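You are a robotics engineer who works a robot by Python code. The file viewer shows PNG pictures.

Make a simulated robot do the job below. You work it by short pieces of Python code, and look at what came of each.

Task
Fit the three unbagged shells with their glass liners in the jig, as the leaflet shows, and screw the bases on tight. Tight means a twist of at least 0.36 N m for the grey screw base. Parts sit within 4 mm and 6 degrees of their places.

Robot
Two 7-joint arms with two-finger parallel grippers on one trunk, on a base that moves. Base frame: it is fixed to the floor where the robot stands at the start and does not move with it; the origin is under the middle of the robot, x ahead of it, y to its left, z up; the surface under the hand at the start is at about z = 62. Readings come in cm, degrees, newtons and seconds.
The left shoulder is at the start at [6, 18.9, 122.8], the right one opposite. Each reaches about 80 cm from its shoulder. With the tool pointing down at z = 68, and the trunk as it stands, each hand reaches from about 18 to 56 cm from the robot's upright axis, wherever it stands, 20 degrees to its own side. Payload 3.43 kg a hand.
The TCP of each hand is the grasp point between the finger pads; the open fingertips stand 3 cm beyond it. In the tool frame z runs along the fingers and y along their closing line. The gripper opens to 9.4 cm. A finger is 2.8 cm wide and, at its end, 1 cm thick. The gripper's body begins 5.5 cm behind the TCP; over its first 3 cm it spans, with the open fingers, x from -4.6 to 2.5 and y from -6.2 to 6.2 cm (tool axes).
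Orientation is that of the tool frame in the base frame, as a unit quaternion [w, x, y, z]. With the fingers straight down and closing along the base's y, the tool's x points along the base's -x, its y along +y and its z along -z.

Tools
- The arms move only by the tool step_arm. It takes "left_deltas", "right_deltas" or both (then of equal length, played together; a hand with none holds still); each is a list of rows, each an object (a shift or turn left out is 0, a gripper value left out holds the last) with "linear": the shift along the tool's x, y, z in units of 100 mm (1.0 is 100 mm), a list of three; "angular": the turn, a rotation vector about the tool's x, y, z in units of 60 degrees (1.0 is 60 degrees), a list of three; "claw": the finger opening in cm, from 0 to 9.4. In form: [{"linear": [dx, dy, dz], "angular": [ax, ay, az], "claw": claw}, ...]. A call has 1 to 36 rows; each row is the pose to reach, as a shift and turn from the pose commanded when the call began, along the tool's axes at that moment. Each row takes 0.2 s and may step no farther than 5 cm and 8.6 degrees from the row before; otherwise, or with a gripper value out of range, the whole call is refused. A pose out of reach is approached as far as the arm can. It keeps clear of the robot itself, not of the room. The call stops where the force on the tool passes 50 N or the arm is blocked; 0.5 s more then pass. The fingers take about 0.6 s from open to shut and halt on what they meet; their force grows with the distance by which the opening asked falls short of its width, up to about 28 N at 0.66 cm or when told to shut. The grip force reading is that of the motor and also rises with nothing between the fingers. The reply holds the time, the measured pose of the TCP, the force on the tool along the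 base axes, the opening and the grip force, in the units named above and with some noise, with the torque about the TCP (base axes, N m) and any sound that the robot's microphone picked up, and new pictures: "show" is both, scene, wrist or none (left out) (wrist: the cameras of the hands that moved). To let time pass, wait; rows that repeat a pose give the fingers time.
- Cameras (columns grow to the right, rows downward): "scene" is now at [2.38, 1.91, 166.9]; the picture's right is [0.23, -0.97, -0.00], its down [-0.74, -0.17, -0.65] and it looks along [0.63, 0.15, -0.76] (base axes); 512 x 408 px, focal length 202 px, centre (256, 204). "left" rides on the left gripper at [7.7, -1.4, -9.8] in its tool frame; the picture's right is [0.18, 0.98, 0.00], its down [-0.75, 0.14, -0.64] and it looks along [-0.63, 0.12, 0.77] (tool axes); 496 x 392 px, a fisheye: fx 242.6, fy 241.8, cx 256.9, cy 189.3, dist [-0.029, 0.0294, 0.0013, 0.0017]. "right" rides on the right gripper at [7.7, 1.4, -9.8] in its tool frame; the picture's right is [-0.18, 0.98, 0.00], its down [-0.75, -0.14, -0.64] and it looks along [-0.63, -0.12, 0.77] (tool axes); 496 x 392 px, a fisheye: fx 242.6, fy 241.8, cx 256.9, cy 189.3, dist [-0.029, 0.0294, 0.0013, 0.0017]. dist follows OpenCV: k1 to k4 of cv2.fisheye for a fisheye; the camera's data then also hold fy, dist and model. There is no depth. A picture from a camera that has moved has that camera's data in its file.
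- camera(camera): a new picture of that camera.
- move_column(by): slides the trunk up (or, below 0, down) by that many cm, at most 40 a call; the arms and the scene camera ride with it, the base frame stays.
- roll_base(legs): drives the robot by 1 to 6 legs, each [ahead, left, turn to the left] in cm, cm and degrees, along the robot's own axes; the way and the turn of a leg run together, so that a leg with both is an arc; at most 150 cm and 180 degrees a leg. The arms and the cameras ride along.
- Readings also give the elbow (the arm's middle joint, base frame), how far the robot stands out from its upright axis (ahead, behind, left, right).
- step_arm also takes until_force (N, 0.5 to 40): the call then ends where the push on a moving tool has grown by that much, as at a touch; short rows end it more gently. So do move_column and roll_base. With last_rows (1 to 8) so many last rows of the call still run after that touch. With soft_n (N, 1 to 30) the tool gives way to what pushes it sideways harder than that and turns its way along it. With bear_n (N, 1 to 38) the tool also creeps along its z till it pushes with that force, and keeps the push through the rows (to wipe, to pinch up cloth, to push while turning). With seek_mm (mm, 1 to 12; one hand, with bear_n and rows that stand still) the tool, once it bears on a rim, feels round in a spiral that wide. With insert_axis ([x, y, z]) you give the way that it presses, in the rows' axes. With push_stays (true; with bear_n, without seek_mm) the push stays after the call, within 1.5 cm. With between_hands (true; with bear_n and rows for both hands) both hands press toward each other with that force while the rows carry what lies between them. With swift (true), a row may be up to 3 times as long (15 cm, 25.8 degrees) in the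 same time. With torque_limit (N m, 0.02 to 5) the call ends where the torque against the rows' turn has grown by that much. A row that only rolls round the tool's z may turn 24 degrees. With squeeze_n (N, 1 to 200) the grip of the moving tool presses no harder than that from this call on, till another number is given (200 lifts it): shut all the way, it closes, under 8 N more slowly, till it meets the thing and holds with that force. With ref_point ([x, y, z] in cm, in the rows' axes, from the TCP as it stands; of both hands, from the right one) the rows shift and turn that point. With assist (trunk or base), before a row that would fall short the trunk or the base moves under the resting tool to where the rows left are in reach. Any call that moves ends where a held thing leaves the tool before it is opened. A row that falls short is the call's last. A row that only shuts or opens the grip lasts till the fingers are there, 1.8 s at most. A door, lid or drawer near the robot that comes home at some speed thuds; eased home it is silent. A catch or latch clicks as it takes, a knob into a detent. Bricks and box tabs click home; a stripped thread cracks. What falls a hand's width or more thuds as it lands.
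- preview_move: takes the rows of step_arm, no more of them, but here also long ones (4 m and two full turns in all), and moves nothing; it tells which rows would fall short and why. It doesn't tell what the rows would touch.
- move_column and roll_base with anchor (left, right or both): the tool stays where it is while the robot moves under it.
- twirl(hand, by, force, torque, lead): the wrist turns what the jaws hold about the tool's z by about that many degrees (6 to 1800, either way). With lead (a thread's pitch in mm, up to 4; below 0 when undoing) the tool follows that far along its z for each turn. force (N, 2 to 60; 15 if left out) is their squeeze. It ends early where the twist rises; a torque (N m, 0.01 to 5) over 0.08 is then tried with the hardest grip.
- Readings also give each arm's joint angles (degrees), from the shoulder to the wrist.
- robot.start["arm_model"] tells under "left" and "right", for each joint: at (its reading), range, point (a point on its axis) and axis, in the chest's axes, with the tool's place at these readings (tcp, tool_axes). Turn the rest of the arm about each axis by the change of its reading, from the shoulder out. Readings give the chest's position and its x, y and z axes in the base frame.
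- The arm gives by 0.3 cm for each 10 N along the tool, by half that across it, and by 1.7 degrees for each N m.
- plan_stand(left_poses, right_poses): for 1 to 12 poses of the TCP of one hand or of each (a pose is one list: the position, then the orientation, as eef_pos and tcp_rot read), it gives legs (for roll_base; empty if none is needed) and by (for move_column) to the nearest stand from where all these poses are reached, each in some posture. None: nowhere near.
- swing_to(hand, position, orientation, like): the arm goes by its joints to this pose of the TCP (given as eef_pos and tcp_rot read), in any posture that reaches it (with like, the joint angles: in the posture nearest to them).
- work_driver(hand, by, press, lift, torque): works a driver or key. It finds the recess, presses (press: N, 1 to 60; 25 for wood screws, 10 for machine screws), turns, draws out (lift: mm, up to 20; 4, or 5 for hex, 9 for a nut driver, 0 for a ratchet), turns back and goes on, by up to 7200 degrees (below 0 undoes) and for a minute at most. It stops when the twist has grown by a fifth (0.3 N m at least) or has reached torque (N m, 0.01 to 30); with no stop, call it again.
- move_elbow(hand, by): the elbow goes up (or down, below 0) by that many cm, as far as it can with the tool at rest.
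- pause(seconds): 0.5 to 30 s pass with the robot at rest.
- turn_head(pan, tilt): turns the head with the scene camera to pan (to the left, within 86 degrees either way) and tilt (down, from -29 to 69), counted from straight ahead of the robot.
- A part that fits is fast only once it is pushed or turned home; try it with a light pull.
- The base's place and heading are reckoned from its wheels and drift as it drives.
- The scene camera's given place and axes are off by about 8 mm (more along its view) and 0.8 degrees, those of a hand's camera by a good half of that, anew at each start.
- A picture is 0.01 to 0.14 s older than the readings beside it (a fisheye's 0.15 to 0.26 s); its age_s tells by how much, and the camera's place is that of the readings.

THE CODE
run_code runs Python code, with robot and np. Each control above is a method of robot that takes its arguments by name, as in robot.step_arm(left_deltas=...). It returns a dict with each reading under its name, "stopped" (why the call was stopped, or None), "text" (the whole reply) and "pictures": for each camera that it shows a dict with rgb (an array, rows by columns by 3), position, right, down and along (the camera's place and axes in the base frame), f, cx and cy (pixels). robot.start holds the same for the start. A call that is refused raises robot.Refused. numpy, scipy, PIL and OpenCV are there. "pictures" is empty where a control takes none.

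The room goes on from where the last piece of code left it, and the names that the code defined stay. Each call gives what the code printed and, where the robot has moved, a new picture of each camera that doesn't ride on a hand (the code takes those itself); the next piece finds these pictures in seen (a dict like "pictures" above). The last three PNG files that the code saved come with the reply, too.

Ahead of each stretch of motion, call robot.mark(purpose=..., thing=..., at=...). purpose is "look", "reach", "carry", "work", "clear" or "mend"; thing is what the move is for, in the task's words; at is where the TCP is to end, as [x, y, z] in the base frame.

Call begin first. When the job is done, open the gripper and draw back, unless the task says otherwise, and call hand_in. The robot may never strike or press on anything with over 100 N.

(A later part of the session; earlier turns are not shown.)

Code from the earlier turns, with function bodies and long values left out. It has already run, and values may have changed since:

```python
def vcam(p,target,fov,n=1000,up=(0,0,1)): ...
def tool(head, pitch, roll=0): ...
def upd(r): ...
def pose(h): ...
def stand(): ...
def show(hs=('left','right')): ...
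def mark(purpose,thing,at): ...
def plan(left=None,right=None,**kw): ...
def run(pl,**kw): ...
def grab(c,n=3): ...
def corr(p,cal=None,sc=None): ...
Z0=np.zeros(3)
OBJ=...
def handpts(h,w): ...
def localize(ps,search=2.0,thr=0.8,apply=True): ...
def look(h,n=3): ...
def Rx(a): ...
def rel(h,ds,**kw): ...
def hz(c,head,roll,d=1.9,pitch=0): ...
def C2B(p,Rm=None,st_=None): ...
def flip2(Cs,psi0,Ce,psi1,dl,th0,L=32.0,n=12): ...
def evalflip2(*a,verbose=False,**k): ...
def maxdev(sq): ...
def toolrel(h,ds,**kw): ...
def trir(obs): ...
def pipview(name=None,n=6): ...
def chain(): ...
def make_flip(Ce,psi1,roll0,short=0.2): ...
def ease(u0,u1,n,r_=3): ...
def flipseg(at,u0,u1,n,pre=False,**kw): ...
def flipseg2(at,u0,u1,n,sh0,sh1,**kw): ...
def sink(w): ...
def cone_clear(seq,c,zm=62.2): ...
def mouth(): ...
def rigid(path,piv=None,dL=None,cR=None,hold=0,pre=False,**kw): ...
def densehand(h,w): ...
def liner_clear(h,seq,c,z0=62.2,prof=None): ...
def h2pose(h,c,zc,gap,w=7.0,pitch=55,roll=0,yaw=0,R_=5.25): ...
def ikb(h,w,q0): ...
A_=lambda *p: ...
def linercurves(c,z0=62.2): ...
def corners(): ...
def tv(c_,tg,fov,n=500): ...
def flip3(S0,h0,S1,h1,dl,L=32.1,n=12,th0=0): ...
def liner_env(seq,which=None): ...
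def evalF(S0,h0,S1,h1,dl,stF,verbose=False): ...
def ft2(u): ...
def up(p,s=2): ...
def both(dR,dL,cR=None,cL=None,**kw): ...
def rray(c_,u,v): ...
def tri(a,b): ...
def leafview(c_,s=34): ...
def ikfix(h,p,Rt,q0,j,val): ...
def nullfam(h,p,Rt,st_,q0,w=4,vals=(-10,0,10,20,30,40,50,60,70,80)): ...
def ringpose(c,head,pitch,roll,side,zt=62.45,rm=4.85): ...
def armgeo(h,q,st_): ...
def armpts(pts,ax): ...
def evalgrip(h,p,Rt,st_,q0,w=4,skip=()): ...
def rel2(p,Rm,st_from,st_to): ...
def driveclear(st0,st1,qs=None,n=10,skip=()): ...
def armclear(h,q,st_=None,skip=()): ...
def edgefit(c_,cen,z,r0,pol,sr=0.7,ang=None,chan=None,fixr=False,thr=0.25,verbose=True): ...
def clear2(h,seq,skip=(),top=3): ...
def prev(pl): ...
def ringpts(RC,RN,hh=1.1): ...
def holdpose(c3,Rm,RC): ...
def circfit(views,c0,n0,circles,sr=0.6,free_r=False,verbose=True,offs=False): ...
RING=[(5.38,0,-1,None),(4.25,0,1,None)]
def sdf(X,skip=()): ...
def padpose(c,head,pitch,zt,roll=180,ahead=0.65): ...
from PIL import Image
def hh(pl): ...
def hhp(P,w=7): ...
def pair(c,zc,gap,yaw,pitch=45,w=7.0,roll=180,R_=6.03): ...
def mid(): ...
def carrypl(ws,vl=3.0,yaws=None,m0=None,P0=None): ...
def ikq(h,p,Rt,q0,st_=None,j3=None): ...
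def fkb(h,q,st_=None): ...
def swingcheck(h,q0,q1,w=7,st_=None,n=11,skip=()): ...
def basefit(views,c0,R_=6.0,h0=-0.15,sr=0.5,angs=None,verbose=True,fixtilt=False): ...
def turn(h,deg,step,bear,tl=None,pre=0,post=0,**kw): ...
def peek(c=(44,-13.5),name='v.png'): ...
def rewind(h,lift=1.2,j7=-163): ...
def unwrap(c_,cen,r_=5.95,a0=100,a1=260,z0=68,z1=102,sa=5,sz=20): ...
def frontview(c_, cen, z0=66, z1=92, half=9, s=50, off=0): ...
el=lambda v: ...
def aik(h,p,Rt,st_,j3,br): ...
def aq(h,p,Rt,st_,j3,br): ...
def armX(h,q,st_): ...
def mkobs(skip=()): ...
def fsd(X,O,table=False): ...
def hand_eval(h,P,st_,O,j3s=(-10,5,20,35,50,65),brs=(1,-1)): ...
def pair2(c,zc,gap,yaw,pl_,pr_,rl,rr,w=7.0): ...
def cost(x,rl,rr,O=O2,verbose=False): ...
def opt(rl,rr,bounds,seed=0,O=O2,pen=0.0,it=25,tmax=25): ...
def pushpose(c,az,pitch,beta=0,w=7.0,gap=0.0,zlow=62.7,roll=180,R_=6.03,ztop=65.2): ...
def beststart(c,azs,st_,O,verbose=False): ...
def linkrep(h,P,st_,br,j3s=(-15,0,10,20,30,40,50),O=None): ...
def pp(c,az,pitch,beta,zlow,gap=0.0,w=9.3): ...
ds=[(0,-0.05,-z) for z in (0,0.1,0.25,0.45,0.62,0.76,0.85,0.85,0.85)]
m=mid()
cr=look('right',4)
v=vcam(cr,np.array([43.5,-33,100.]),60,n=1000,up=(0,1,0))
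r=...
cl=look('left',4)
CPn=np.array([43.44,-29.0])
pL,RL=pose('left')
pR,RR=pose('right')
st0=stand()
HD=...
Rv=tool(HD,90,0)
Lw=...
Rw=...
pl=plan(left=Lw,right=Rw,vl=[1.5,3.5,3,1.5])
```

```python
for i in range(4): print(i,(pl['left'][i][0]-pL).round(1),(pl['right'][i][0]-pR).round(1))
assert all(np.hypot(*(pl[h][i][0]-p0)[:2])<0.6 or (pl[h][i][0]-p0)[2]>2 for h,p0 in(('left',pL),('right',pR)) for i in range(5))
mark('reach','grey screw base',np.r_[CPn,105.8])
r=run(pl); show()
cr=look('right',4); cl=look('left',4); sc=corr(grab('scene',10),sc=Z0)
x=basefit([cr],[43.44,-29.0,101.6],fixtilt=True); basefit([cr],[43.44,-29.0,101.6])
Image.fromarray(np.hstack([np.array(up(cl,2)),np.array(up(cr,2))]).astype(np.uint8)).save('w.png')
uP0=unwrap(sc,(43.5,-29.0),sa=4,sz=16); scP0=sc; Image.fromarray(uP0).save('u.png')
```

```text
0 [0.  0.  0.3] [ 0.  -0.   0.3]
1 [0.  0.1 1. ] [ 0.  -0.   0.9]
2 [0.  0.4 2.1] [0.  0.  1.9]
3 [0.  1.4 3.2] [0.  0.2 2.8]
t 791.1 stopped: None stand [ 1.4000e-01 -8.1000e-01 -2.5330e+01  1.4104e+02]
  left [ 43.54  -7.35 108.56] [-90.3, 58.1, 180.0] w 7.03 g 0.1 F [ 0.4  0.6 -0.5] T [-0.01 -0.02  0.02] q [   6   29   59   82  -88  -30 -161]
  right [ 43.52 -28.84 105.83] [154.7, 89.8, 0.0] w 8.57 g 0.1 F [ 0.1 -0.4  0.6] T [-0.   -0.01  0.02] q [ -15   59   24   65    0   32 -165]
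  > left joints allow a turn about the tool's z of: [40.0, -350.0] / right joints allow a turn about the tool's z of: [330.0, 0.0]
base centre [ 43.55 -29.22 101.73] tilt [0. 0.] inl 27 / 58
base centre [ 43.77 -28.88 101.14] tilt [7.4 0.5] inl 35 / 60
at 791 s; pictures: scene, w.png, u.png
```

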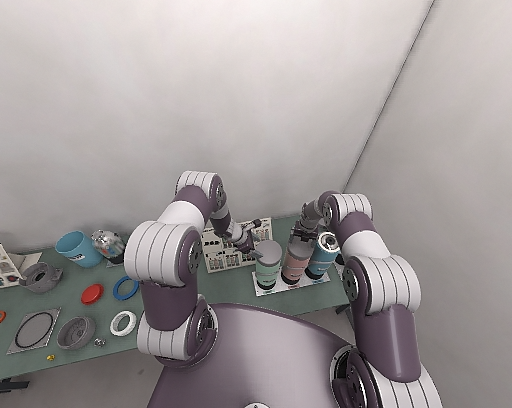

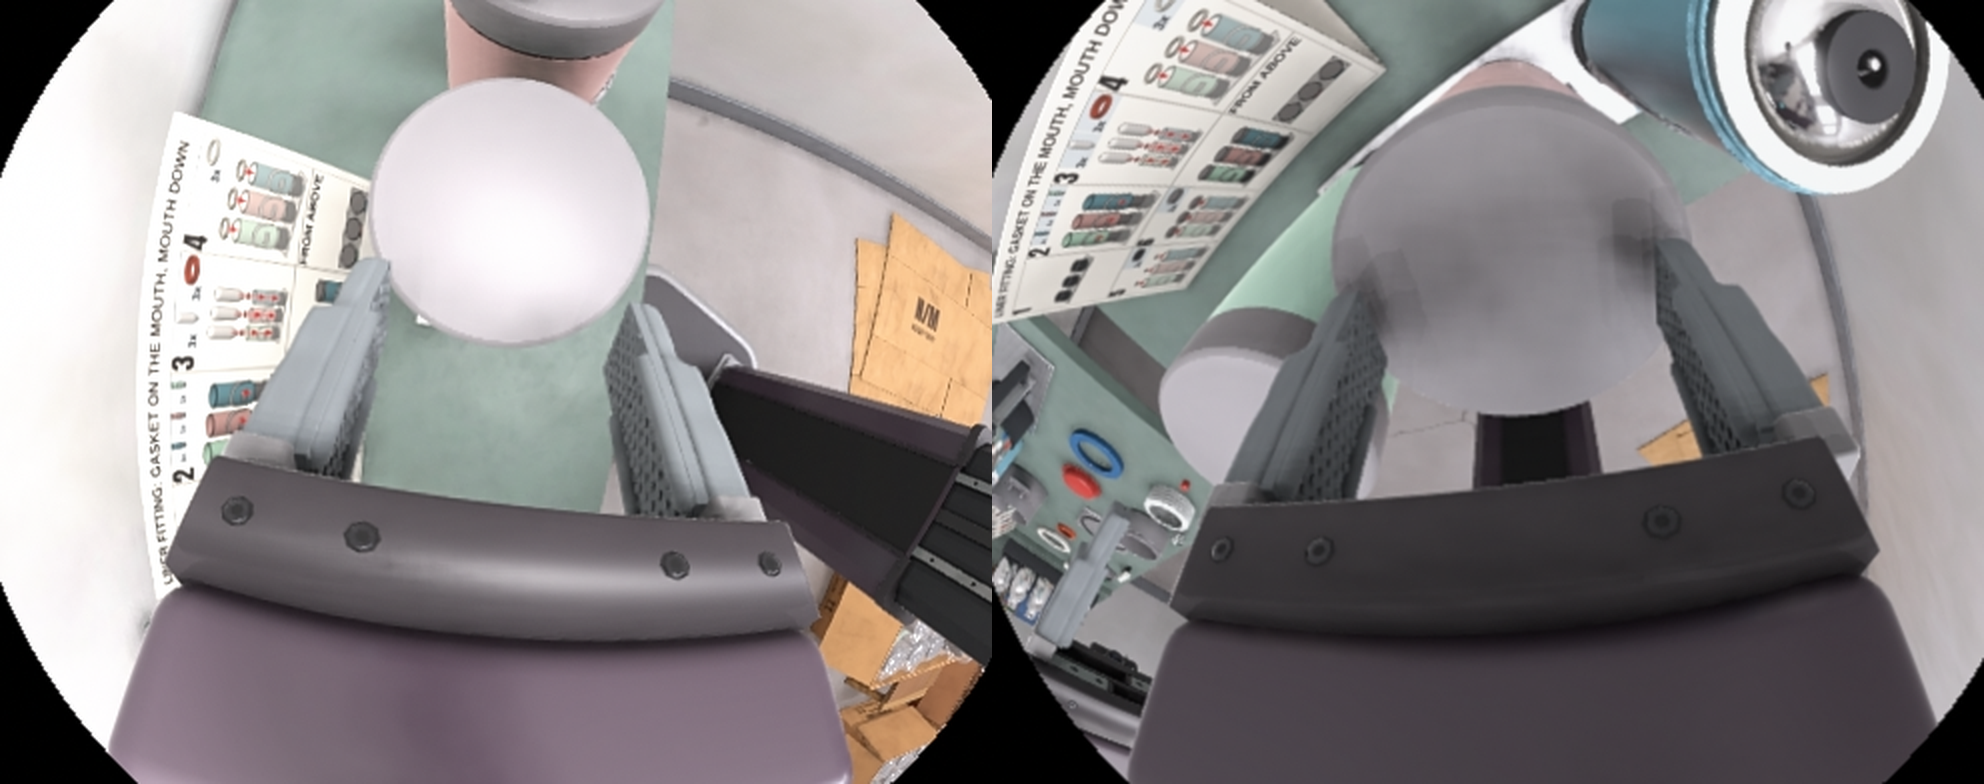

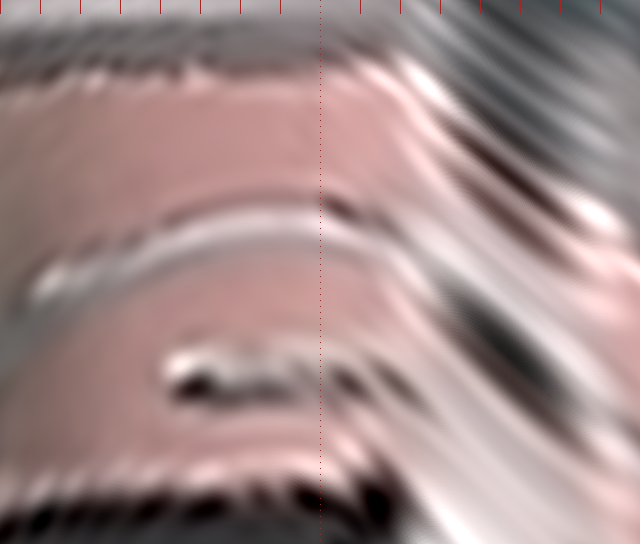

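```python
p=pose('right')[0]; d=np.array([43.5-p[0],-29.05-p[1],0])
mark('work','grey screw base',[43.5,-29.05,104.6])
r=rel('right',[d*0.6+[0,0,-0.4],d+[0,0,-0.8],d+[0,0,-1.05]])
r=turn('right',328,13,12,tl=0.17,pre=4,push_stays=True)
cl=look('left',3); sc=corr(grab('scene',8),sc=Z0)
Image.fromarray(np.hstack([uP0,unwrap(sc,(43.5,-29.0),sa=4,sz=16)])).save('u.png')
```

```text
t 792.0 stopped: None stand [ 1.4000e-01 -8.2000e-01 -2.5330e+01  1.4104e+02]
  right [ 43.51 -29.08 104.74] [154.7, 89.8, 0.0] w 8.57 g 0.1 F [ 0.5 -0.1  0.7] T [-0.04  0.    0.02] q [ -15   61   24   64    0   31 -165]
  > right joints allow a turn about the tool's z of: [330.0, 0.0]
t 798.5 stopped: None stand [-9.0000e-02 -8.1000e-01 -2.5330e+01  1.4106e+02]
  right [ 43.51 -29.02 104.32] [-173.0, 89.8, 0.0] w 8.59 g 0.0 F [ 0.4  0.4 10.6] T [0.12 0.15 0.05] q [-15  62  24  62   0  31 162]
  > right joints allow a turn about the tool's z of: [10.0, -330.0]
at 799 s; pictures: scene, u.png
```

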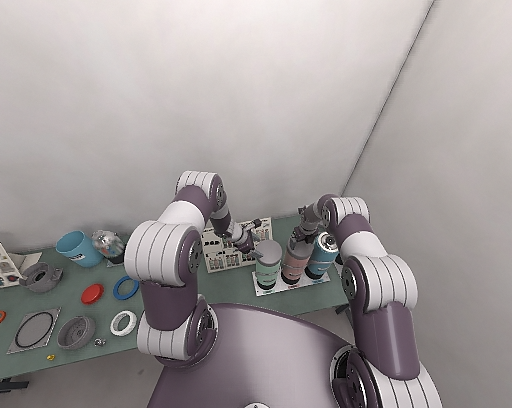

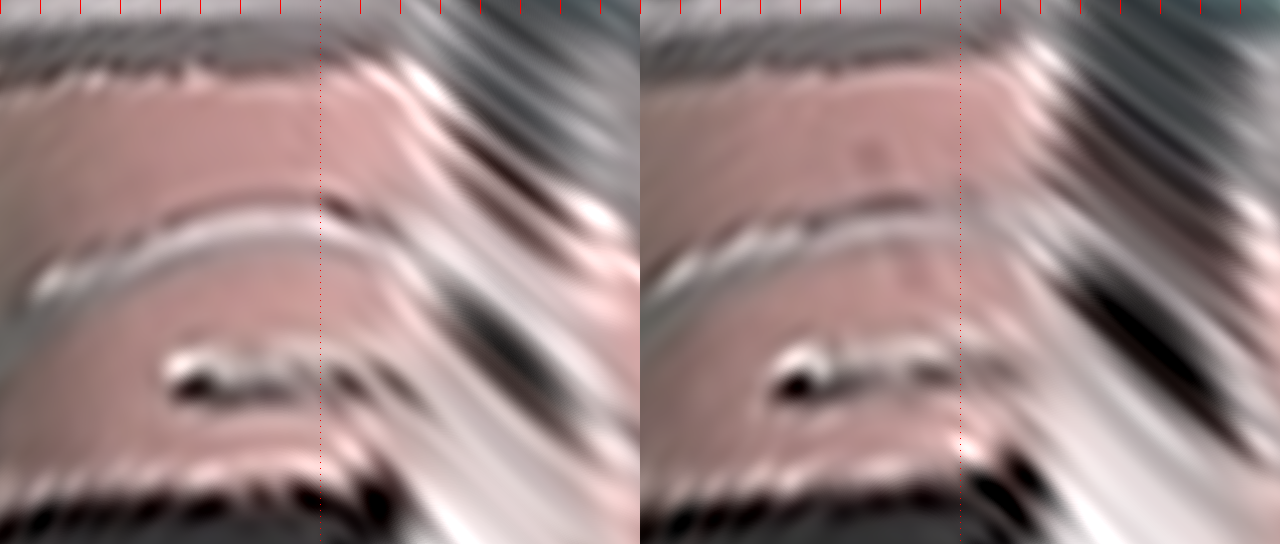

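```python
r=rewind('right',j7=-165)
r=turn('right',300,12,14,tl=0.15,pre=3,push_stays=True)
cl=look('left',3); sc=corr(grab('scene',8),sc=Z0)
Image.fromarray(np.hstack([uP0,unwrap(sc,(43.5,-29.0),sa=4,sz=16)])).save('u.png')
Image.fromarray(np.array(up(cl,2)).astype(np.uint8)).save('w.png')
```

```text
t 802.4 stopped: None stand [  0.    -0.99 -25.33 141.11]
  right [ 43.43 -29.19 104.24] [154.5, 89.6, 0.0] w 8.56 g 0.0 F [-0.3  0.3  0.8] T [ 0.07 -0.01  0.02] q [ -15   61   25   62    0   32 -165]
  > right joints allow a turn about the tool's z of: [330.0, 0.0]
t 808.6 stopped: stopped in row 28 (right hand): the torque grew by the amount asked; the commanded pose is now the measured one stand [ 5.0000e-02 -1.0100e+00 -2.5330e+01  1.4109e+02]
  right [ 43.75 -29.1  104.06] [-135.1, 89.9, -0.0] w 8.56 g 0.1 F [-0.7 -1.   3.7] T [-0.01 -0.07  0.02] q [-15  62  25  61   0  32 125]
  > right joints allow a turn about the tool's z of: [40.0, -290.0] / stopped in row 28 (right hand): the torque grew by the amount asked; the commanded pose is now the measured one
at 809 s; pictures: scene, u.png, w.png
```

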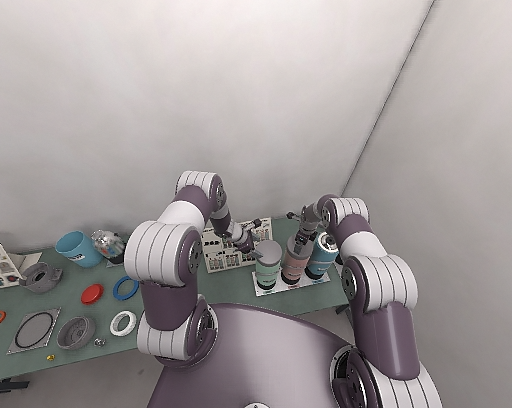

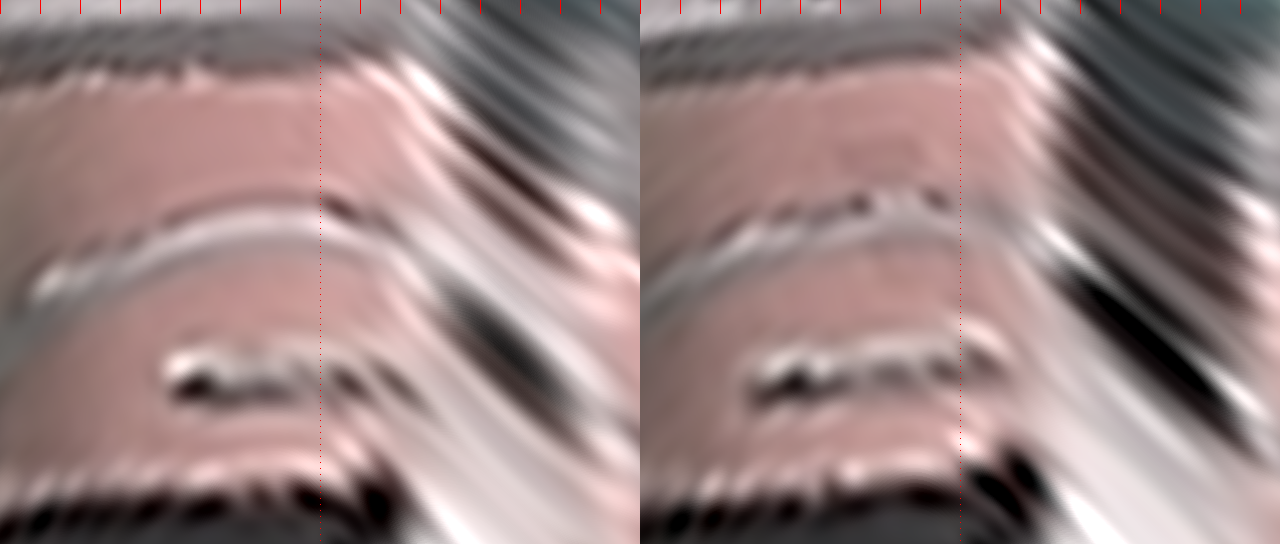

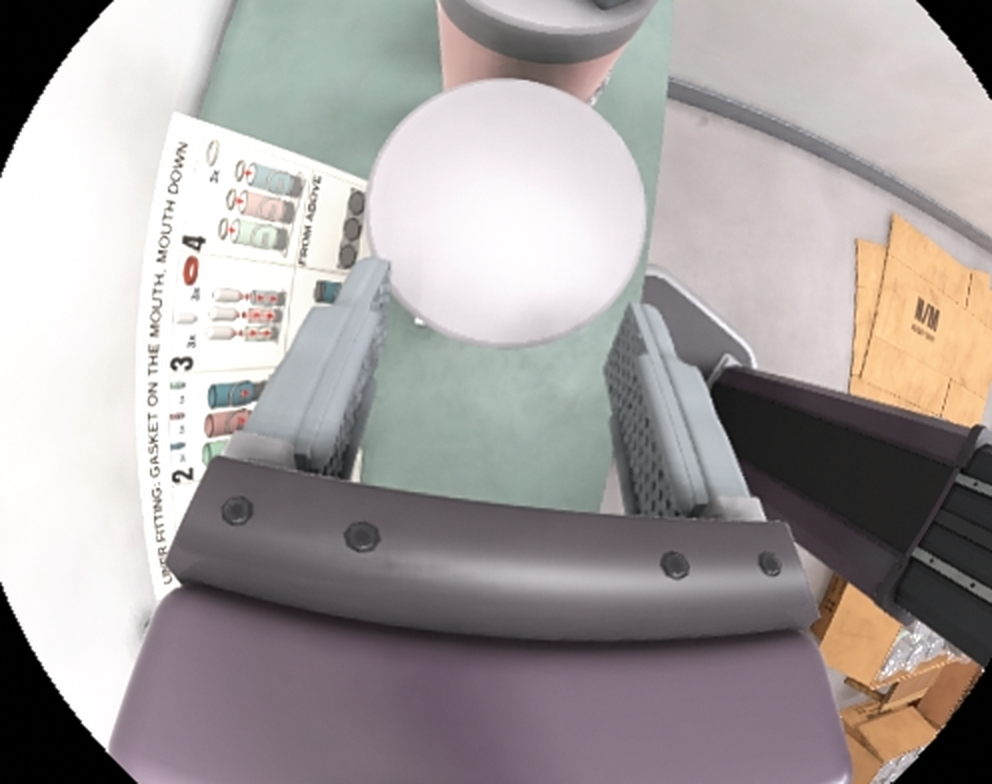

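```python
r=turn('right',20,2.5,37,pre=5,post=2,push_stays=True)
print([l for l in r['text'].split('\n') if 'right_torque' in l or 'heard' in l or 'right_mean' in l])
sc=corr(grab('scene',8),sc=Z0); uP1=unwrap(sc,(43.5,-29.0),sa=4,sz=16)
Image.fromarray(np.hstack([uP0,uP1])).save('u.png')
```

```text
t 811.8 stopped: None stand [ -0.52  -0.62 -25.33 141.11]
  right [ 43.7  -29.17 104.  ] [-154.4, 89.8, -0.0] w 8.56 g 0.1 F [-4.8  0.7 37. ] T [0.13 0.37 0.35] q [-15  63  24  60   0  33 144]
  > right joints allow a turn about the tool's z of: [20.0, -310.0]
['right_mean force: [-5.06, -1.28, 36.36]', 'right_torque: [-0.01, 0.39, 0.35]']
at 812 s; pictures: scene, u.png
```

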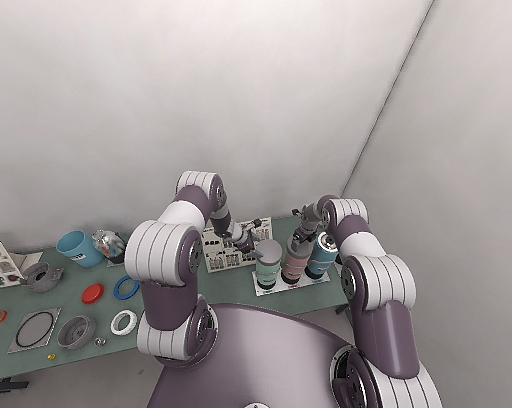

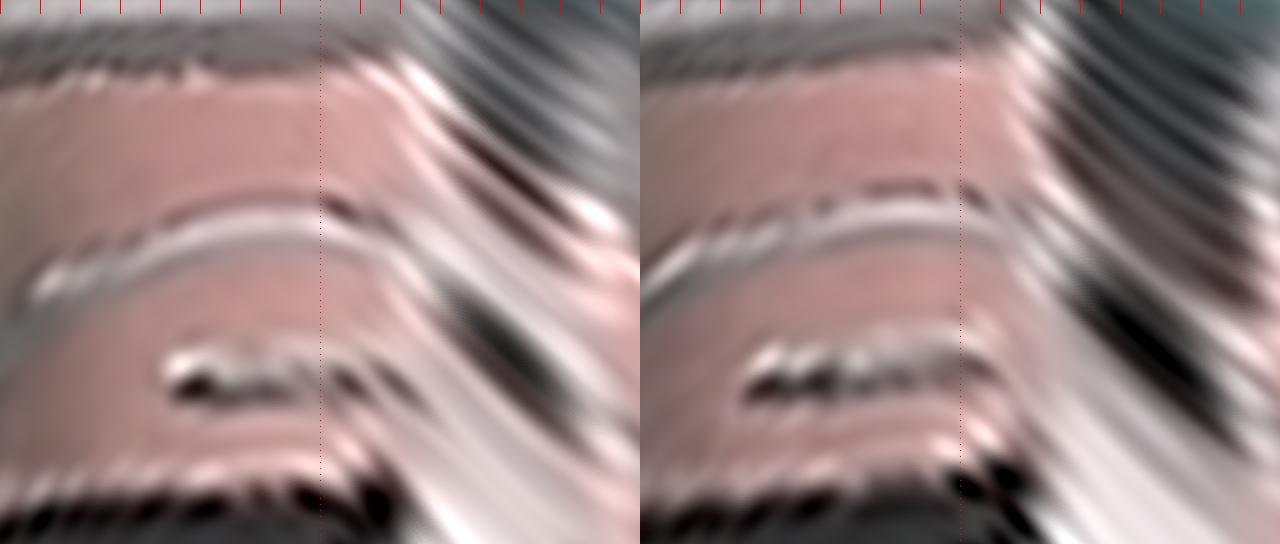

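```python
r=turn('right',10,2,37,post=2,push_stays=True)
print([l for l in r['text'].split('\n') if 'right_torque' in l or 'heard' in l or 'right_mean' in l])
sc=corr(grab('scene',8),sc=Z0); uP2=unwrap(sc,(43.5,-29.0),sa=4,sz=16)
Image.fromarray(np.hstack([uP1,uP2])).save('u.png')
```

```text
t 813.5 stopped: None stand [ -0.51  -0.62 -25.33 141.11]
  right [ 43.68 -29.13 104.01] [-164.2, 89.8, -0.0] w 8.56 g 0.0 F [-5.1  0.2 36.8] T [0.17 0.42 0.46] q [-15  63  24  60   0  33 153]
  > right joints allow a turn about the tool's z of: [10.0, -320.0]
['right_mean force: [-5.89, -1.71, 36.79]', 'right_torque: [0.02, 0.45, 0.46]']
at 813 s; pictures: scene, u.png
```

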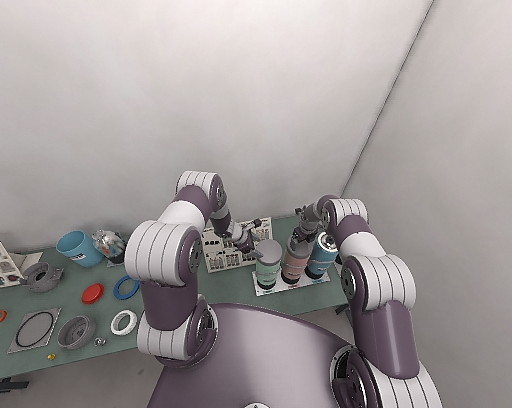

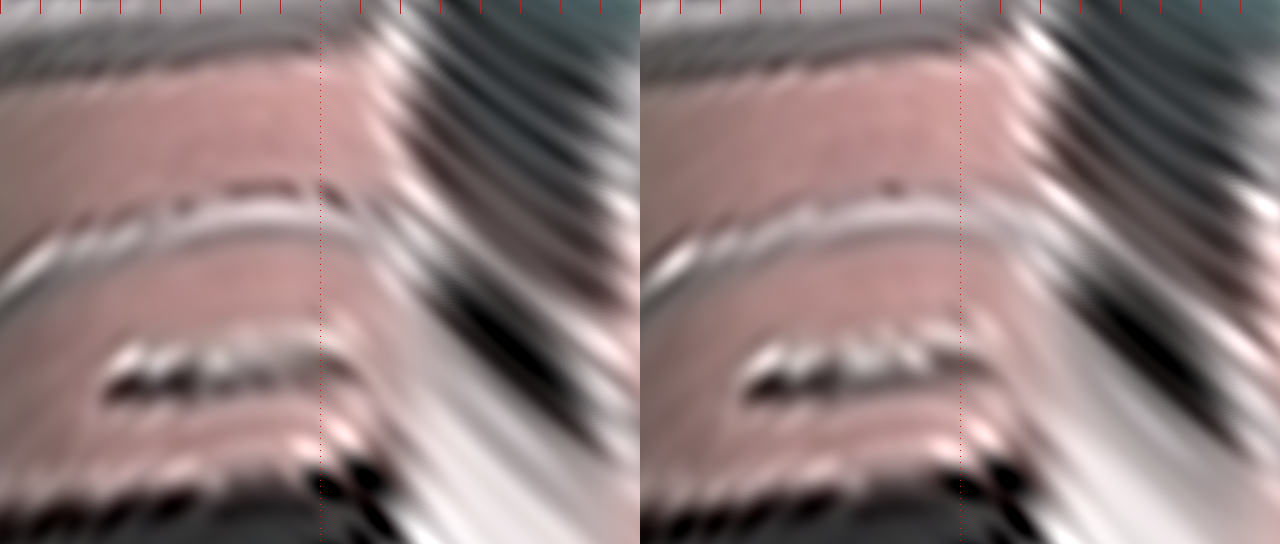

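```python
for k in range(2):
    r=turn('right',6,2,37,post=2,push_stays=True)
    print([l for l in r['text'].split('\n') if 'right_torque' in l or 'heard' in l])
    if r['right_torque'][2]>0.56: break
sc=corr(grab('scene',12),sc=Z0); uP3=unwrap(sc,(43.5,-29.0),sa=4,sz=16)
Image.fromarray(np.hstack([uP2,uP3])).save('u.png')
Image.fromarray(np.hstack([frontview(sc,np.array(c),z0=52,z1=82,s=30) for c in((43.5,-14.2),(43.5,-29.0),(43.5,-43.8))])).save('u2.png')
```

```text
t 814.6 stopped: None stand [ -0.52  -0.62 -25.33 141.11]
  right [ 43.53 -29.05 104.08] [-169.9, 89.7, -0.0] w 8.56 g 0.2 F [-6.1 -0.1 36. ] T [0.16 0.42 0.53] q [-15  63  24  60   0  33 159]
  > right joints allow a turn about the tool's z of: [10.0, -330.0]
['right_torque: [0.01, 0.45, 0.53]']
t 815.8 stopped: None stand [ -0.53  -0.61 -25.33 141.11]
  right [ 43.58 -29.02 104.08] [-175.7, 89.8, -0.0] w 8.56 g 0.2 F [-6.6  0.9 36.2] T [0.19 0.57 0.8 ] q [-15  63  25  60   0  33 165]
  > right joints allow a turn about the tool's z of: [0.0, -330.0]
['right_torque: [-0.02, 0.6, 0.8]']
view azimuth 160.43374986706033
view azimuth 144.2561614781929
view azimuth 132.69058259768994
at 816 s; pictures: scene, u.png, u2.png
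```

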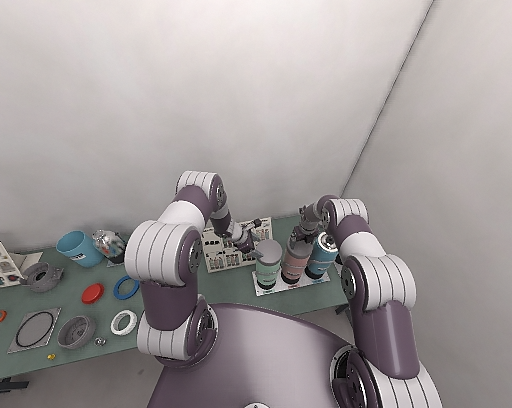

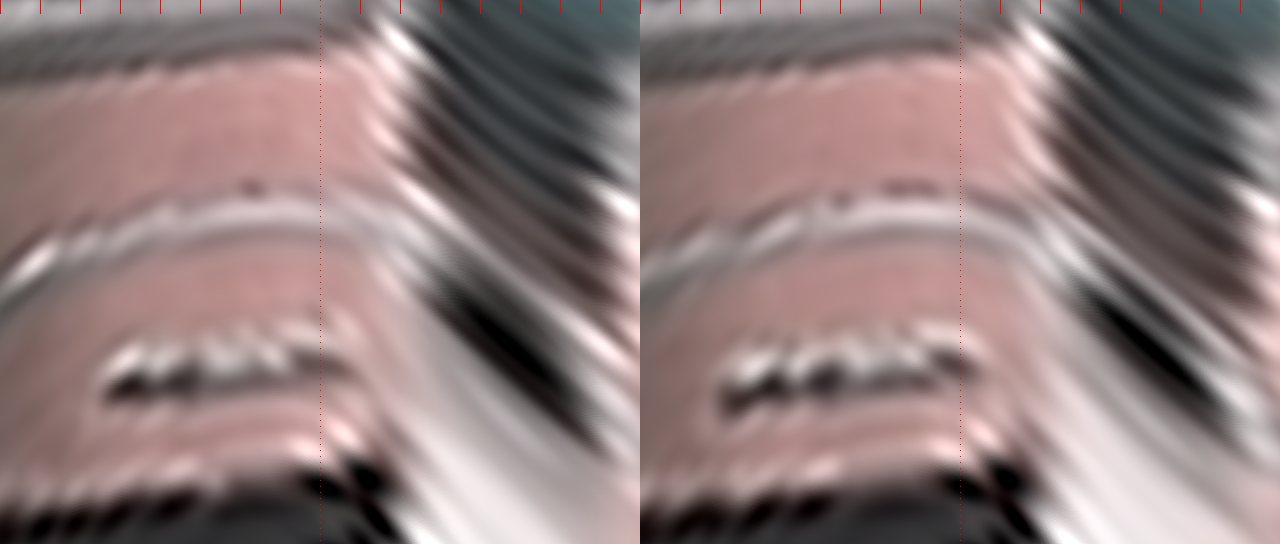

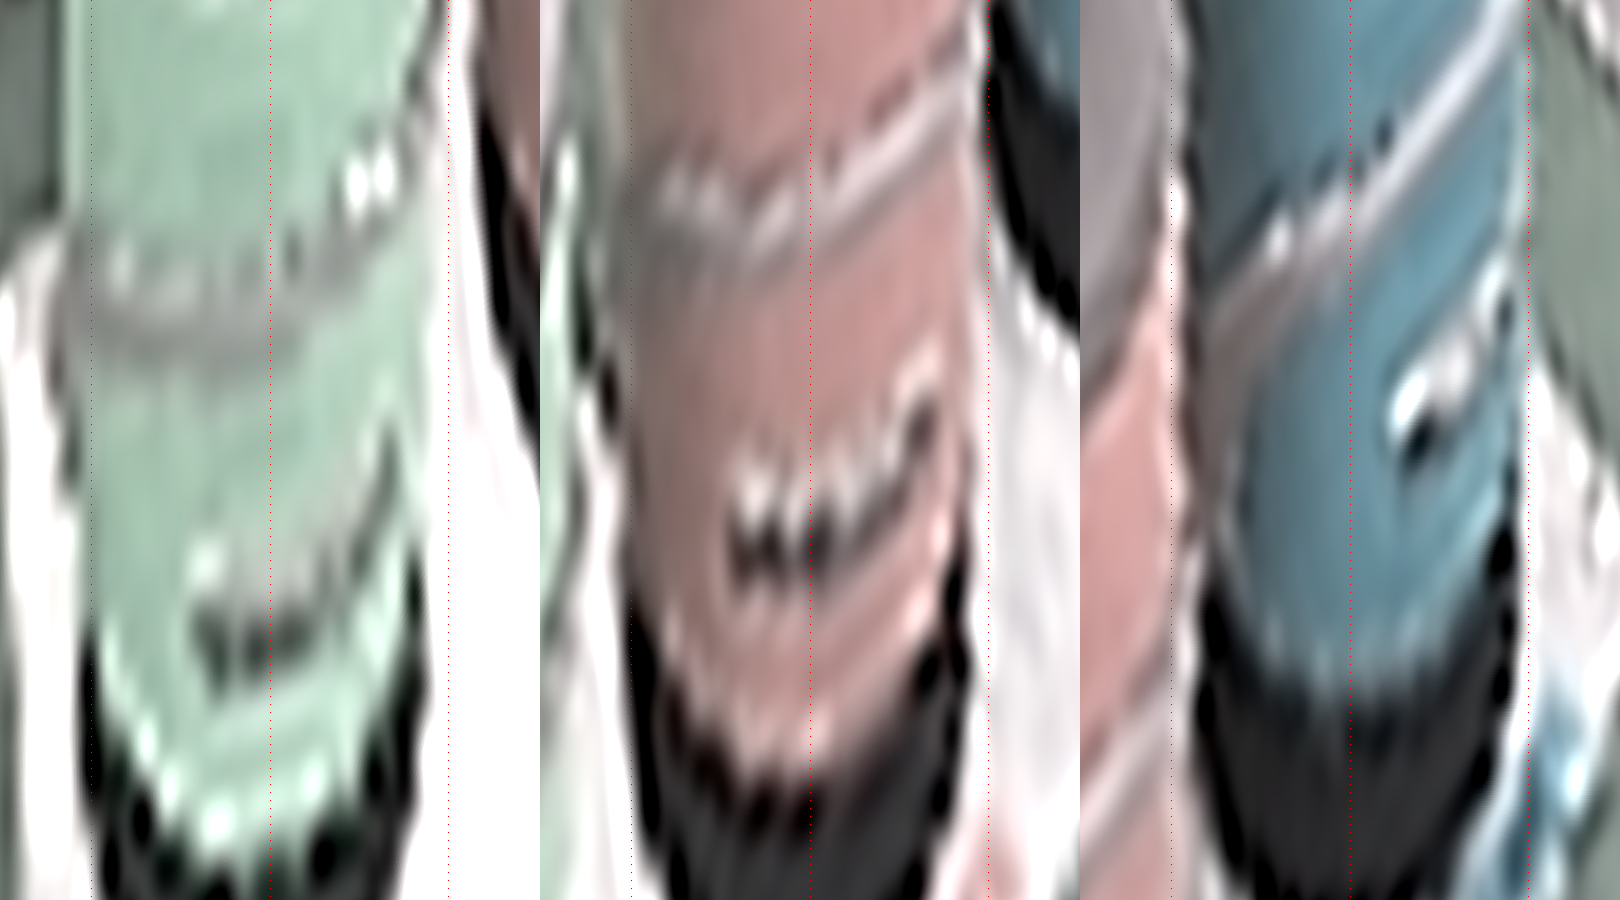

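```python
rows=[{'angular':[0,0,-a/60],'linear':[0,0,-z/10]} for a,z in((1.8,0.1),(3.2,0.4),(3.5,0.8),(3.5,0.95))]
r=upd(robot.step_arm(right_deltas=rows)); show(['right'])
mark('work','pink shell',pose('right')[0])
r=turn('right',-20,2.5,10,tl=0.3,pre=2,post=1,push_stays=True)
print([l for l in r['text'].split('\n') if 'right_torque' in l or 'heard' in l])
sc=corr(grab('scene',12),sc=Z0); uP4=unwrap(sc,(43.5,-29.0),sa=4,sz=16)
Image.fromarray(np.hstack([uP0,uP3,uP4])).save('u.png')
Image.fromarray(np.hstack([frontview(sc,np.array(c),z0=52,z1=82,s=30) for c in((43.5,-14.2),(43.5,-29.0),(43.5,-43.8))])).save('u2.png')
```

```text
t 817.0 stopped: None stand [-1.4000e-01 -8.4000e-01 -2.5330e+01  1.4097e+02]
  right [ 43.53 -29.24 104.17] [-173.9, 89.8, -0.0] w 8.56 g 0.1 F [-3.6 -0.2 15.3] T [ 0.09  0.28 -0.05] q [-15  62  25  61   0  32 163]
  > right joints allow a turn about the tool's z of: [0.0, -330.0]
t 820.6 stopped: None stand [ 5.0000e-02 -7.9000e-01 -2.5330e+01  1.4106e+02]
  right [ 43.72 -29.14 104.15] [-154.3, 89.8, 0.0] w 8.56 g 0.0 F [1.6 1.1 9.5] T [ 0.02  0.09 -0.13] q [-15  62  25  61   0  32 144]
  > right joints allow a turn about the tool's z of: [20.0, -310.0]
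['right_torque: [-0.01, 0.09, -0.13]']
view azimuth 160.48296924812394
view azimuth 144.10685144846013
view azimuth 132.45734366190004
at 821 s; pictures: scene, u.png, u2.png
```

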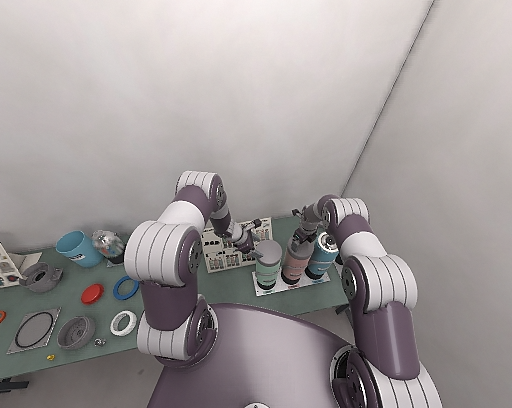

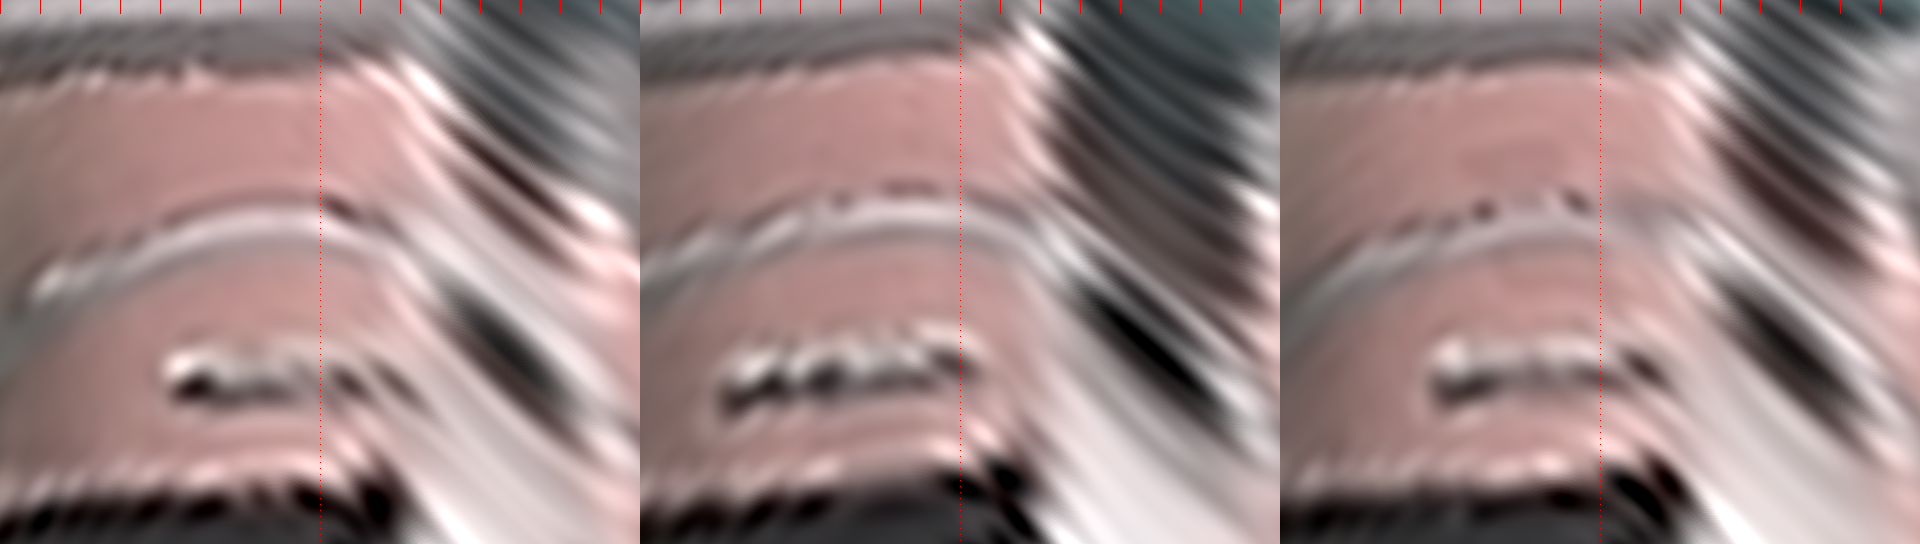

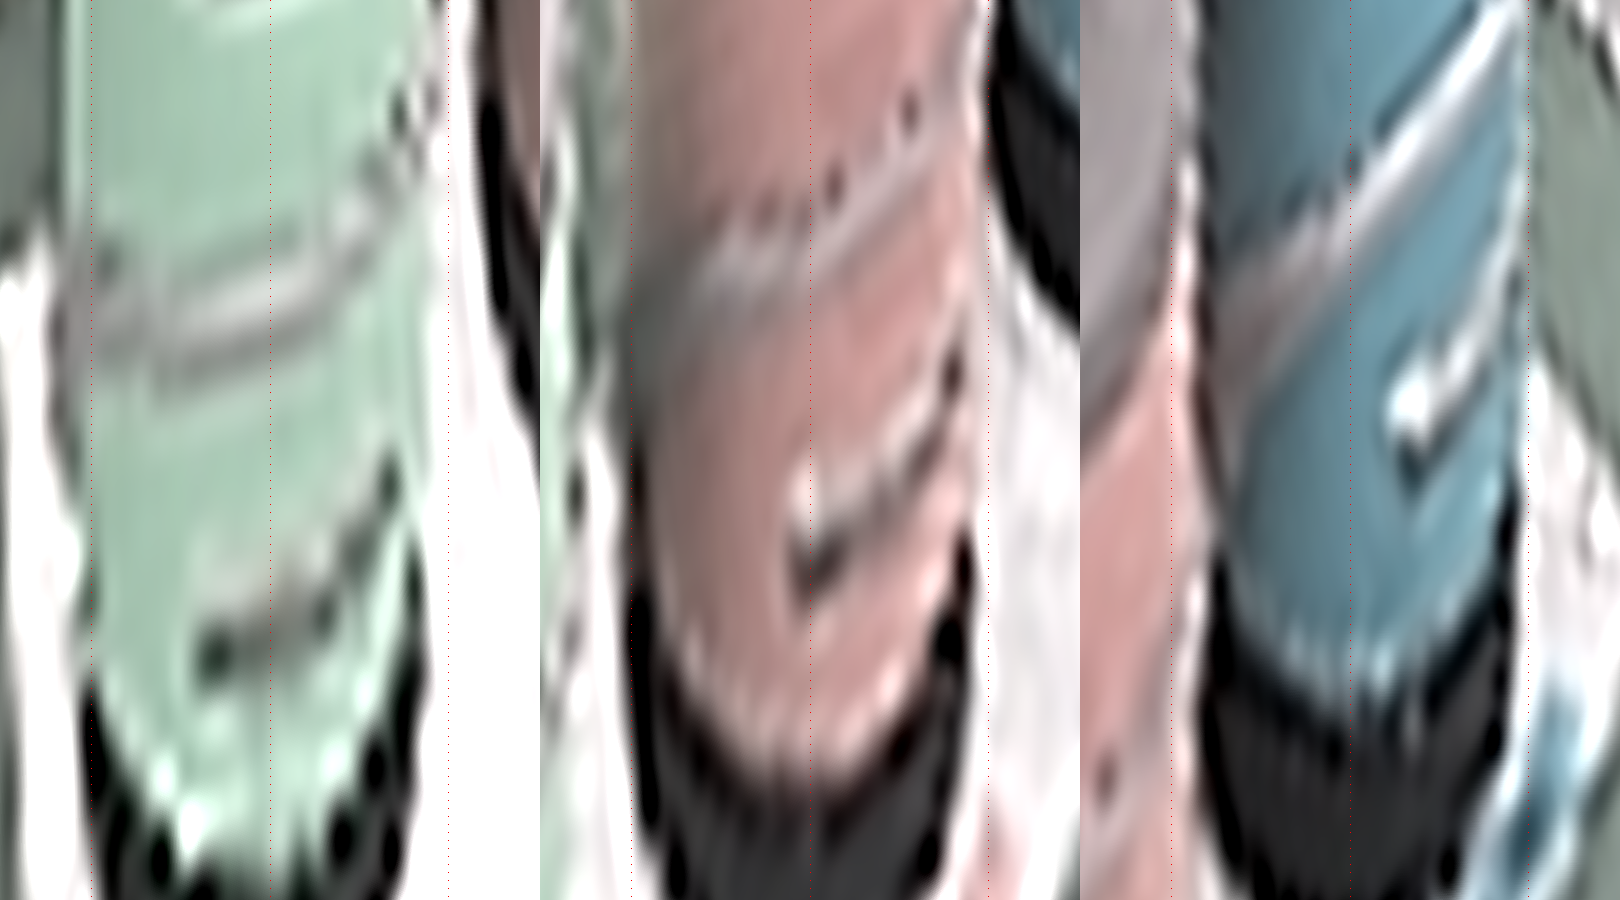

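```python
r=turn('right',-4.5,1.5,10,tl=0.3,post=1,push_stays=True)
mark('clear','pink shell',pose('right')[0]+[0,0,3])
r=rel('right',[(0,0,0.3),(0,0,0.9),(0,0,2.0),(0,0,3.2),(0,0,3.8)])
ps=[grab('scene',8),grab('right',4),grab('left',4)]; localize(ps)
sc=corr(grab('scene',12),sc=Z0); cl=look('left',3); cr=look('right',3)
Image.fromarray(np.hstack([frontview(sc,np.array(c),z0=52,z1=82,s=30) for c in((44.2,-13.4),(44.2,-28.2),(44.3,-43.1))])).save('u2.png')
Image.fromarray(np.hstack([np.array(up(cl,2)),np.array(up(cr,2))]).astype(np.uint8)).save('w.png')
OBJ['base2']=(44.3,-28.3,6.05,97,101.3); show()
```

```text
t 821.6 stopped: None stand [ 6.0000e-02 -8.5000e-01 -2.5330e+01  1.4106e+02]
  right [ 43.71 -29.15 104.15] [-149.8, 90.0, -0.0] w 8.56 g 0.1 F [-1.  -0.3  9.6] T [ 0.05  0.08 -0.17] q [-15  62  25  61   0  32 139]
  > right joints allow a turn about the tool's z of: [30.0, -310.0]
t 823.8 stopped: None stand [ 1.4000e-01 -9.5000e-01 -2.5330e+01  1.4103e+02]
  right [ 43.52 -29.39 107.52] [-149.5, 89.9, 0.0] w 8.56 g 0.0 F [ 0.3 -0.1 -0.1] T [0.02 0.   0.05] q [-15  56  26  65   0  33 139]
  > right joints allow a turn about the tool's z of: [30.0, -310.0]
shift [0.2  0.23 0.71] n [ 8  0 17] med px 0.18 sd [0.03 0.16 0.14]
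view azimuth 161.4877873515782
view azimuth 144.97390045321234
view azimuth 133.14946699742035
t 823.8 stopped: None stand [  0.35  -0.72 -24.63 141.03]
  left [ 43.76  -6.66 108.52] [-89.8, 58.2, 179.9] w 7.03 g 0.0 F [ 0.2 -0.4  0.7] T [-0.02  0.02 -0.02] q [   6   29   59   82  -88  -30 -161]
  right [ 44.08 -28.62 107.52] [-148.8, 89.9, 0.0] w 8.56 g 0.0 F [ 0.3 -0.1 -0.1] T [0.02 0.   0.05] q [-15  56  26  65   0  33 139]
  > right joints allow a turn about the tool's z of: [30.0, -310.0]
at 824 s; pictures: scene, u2.png, w.png
```

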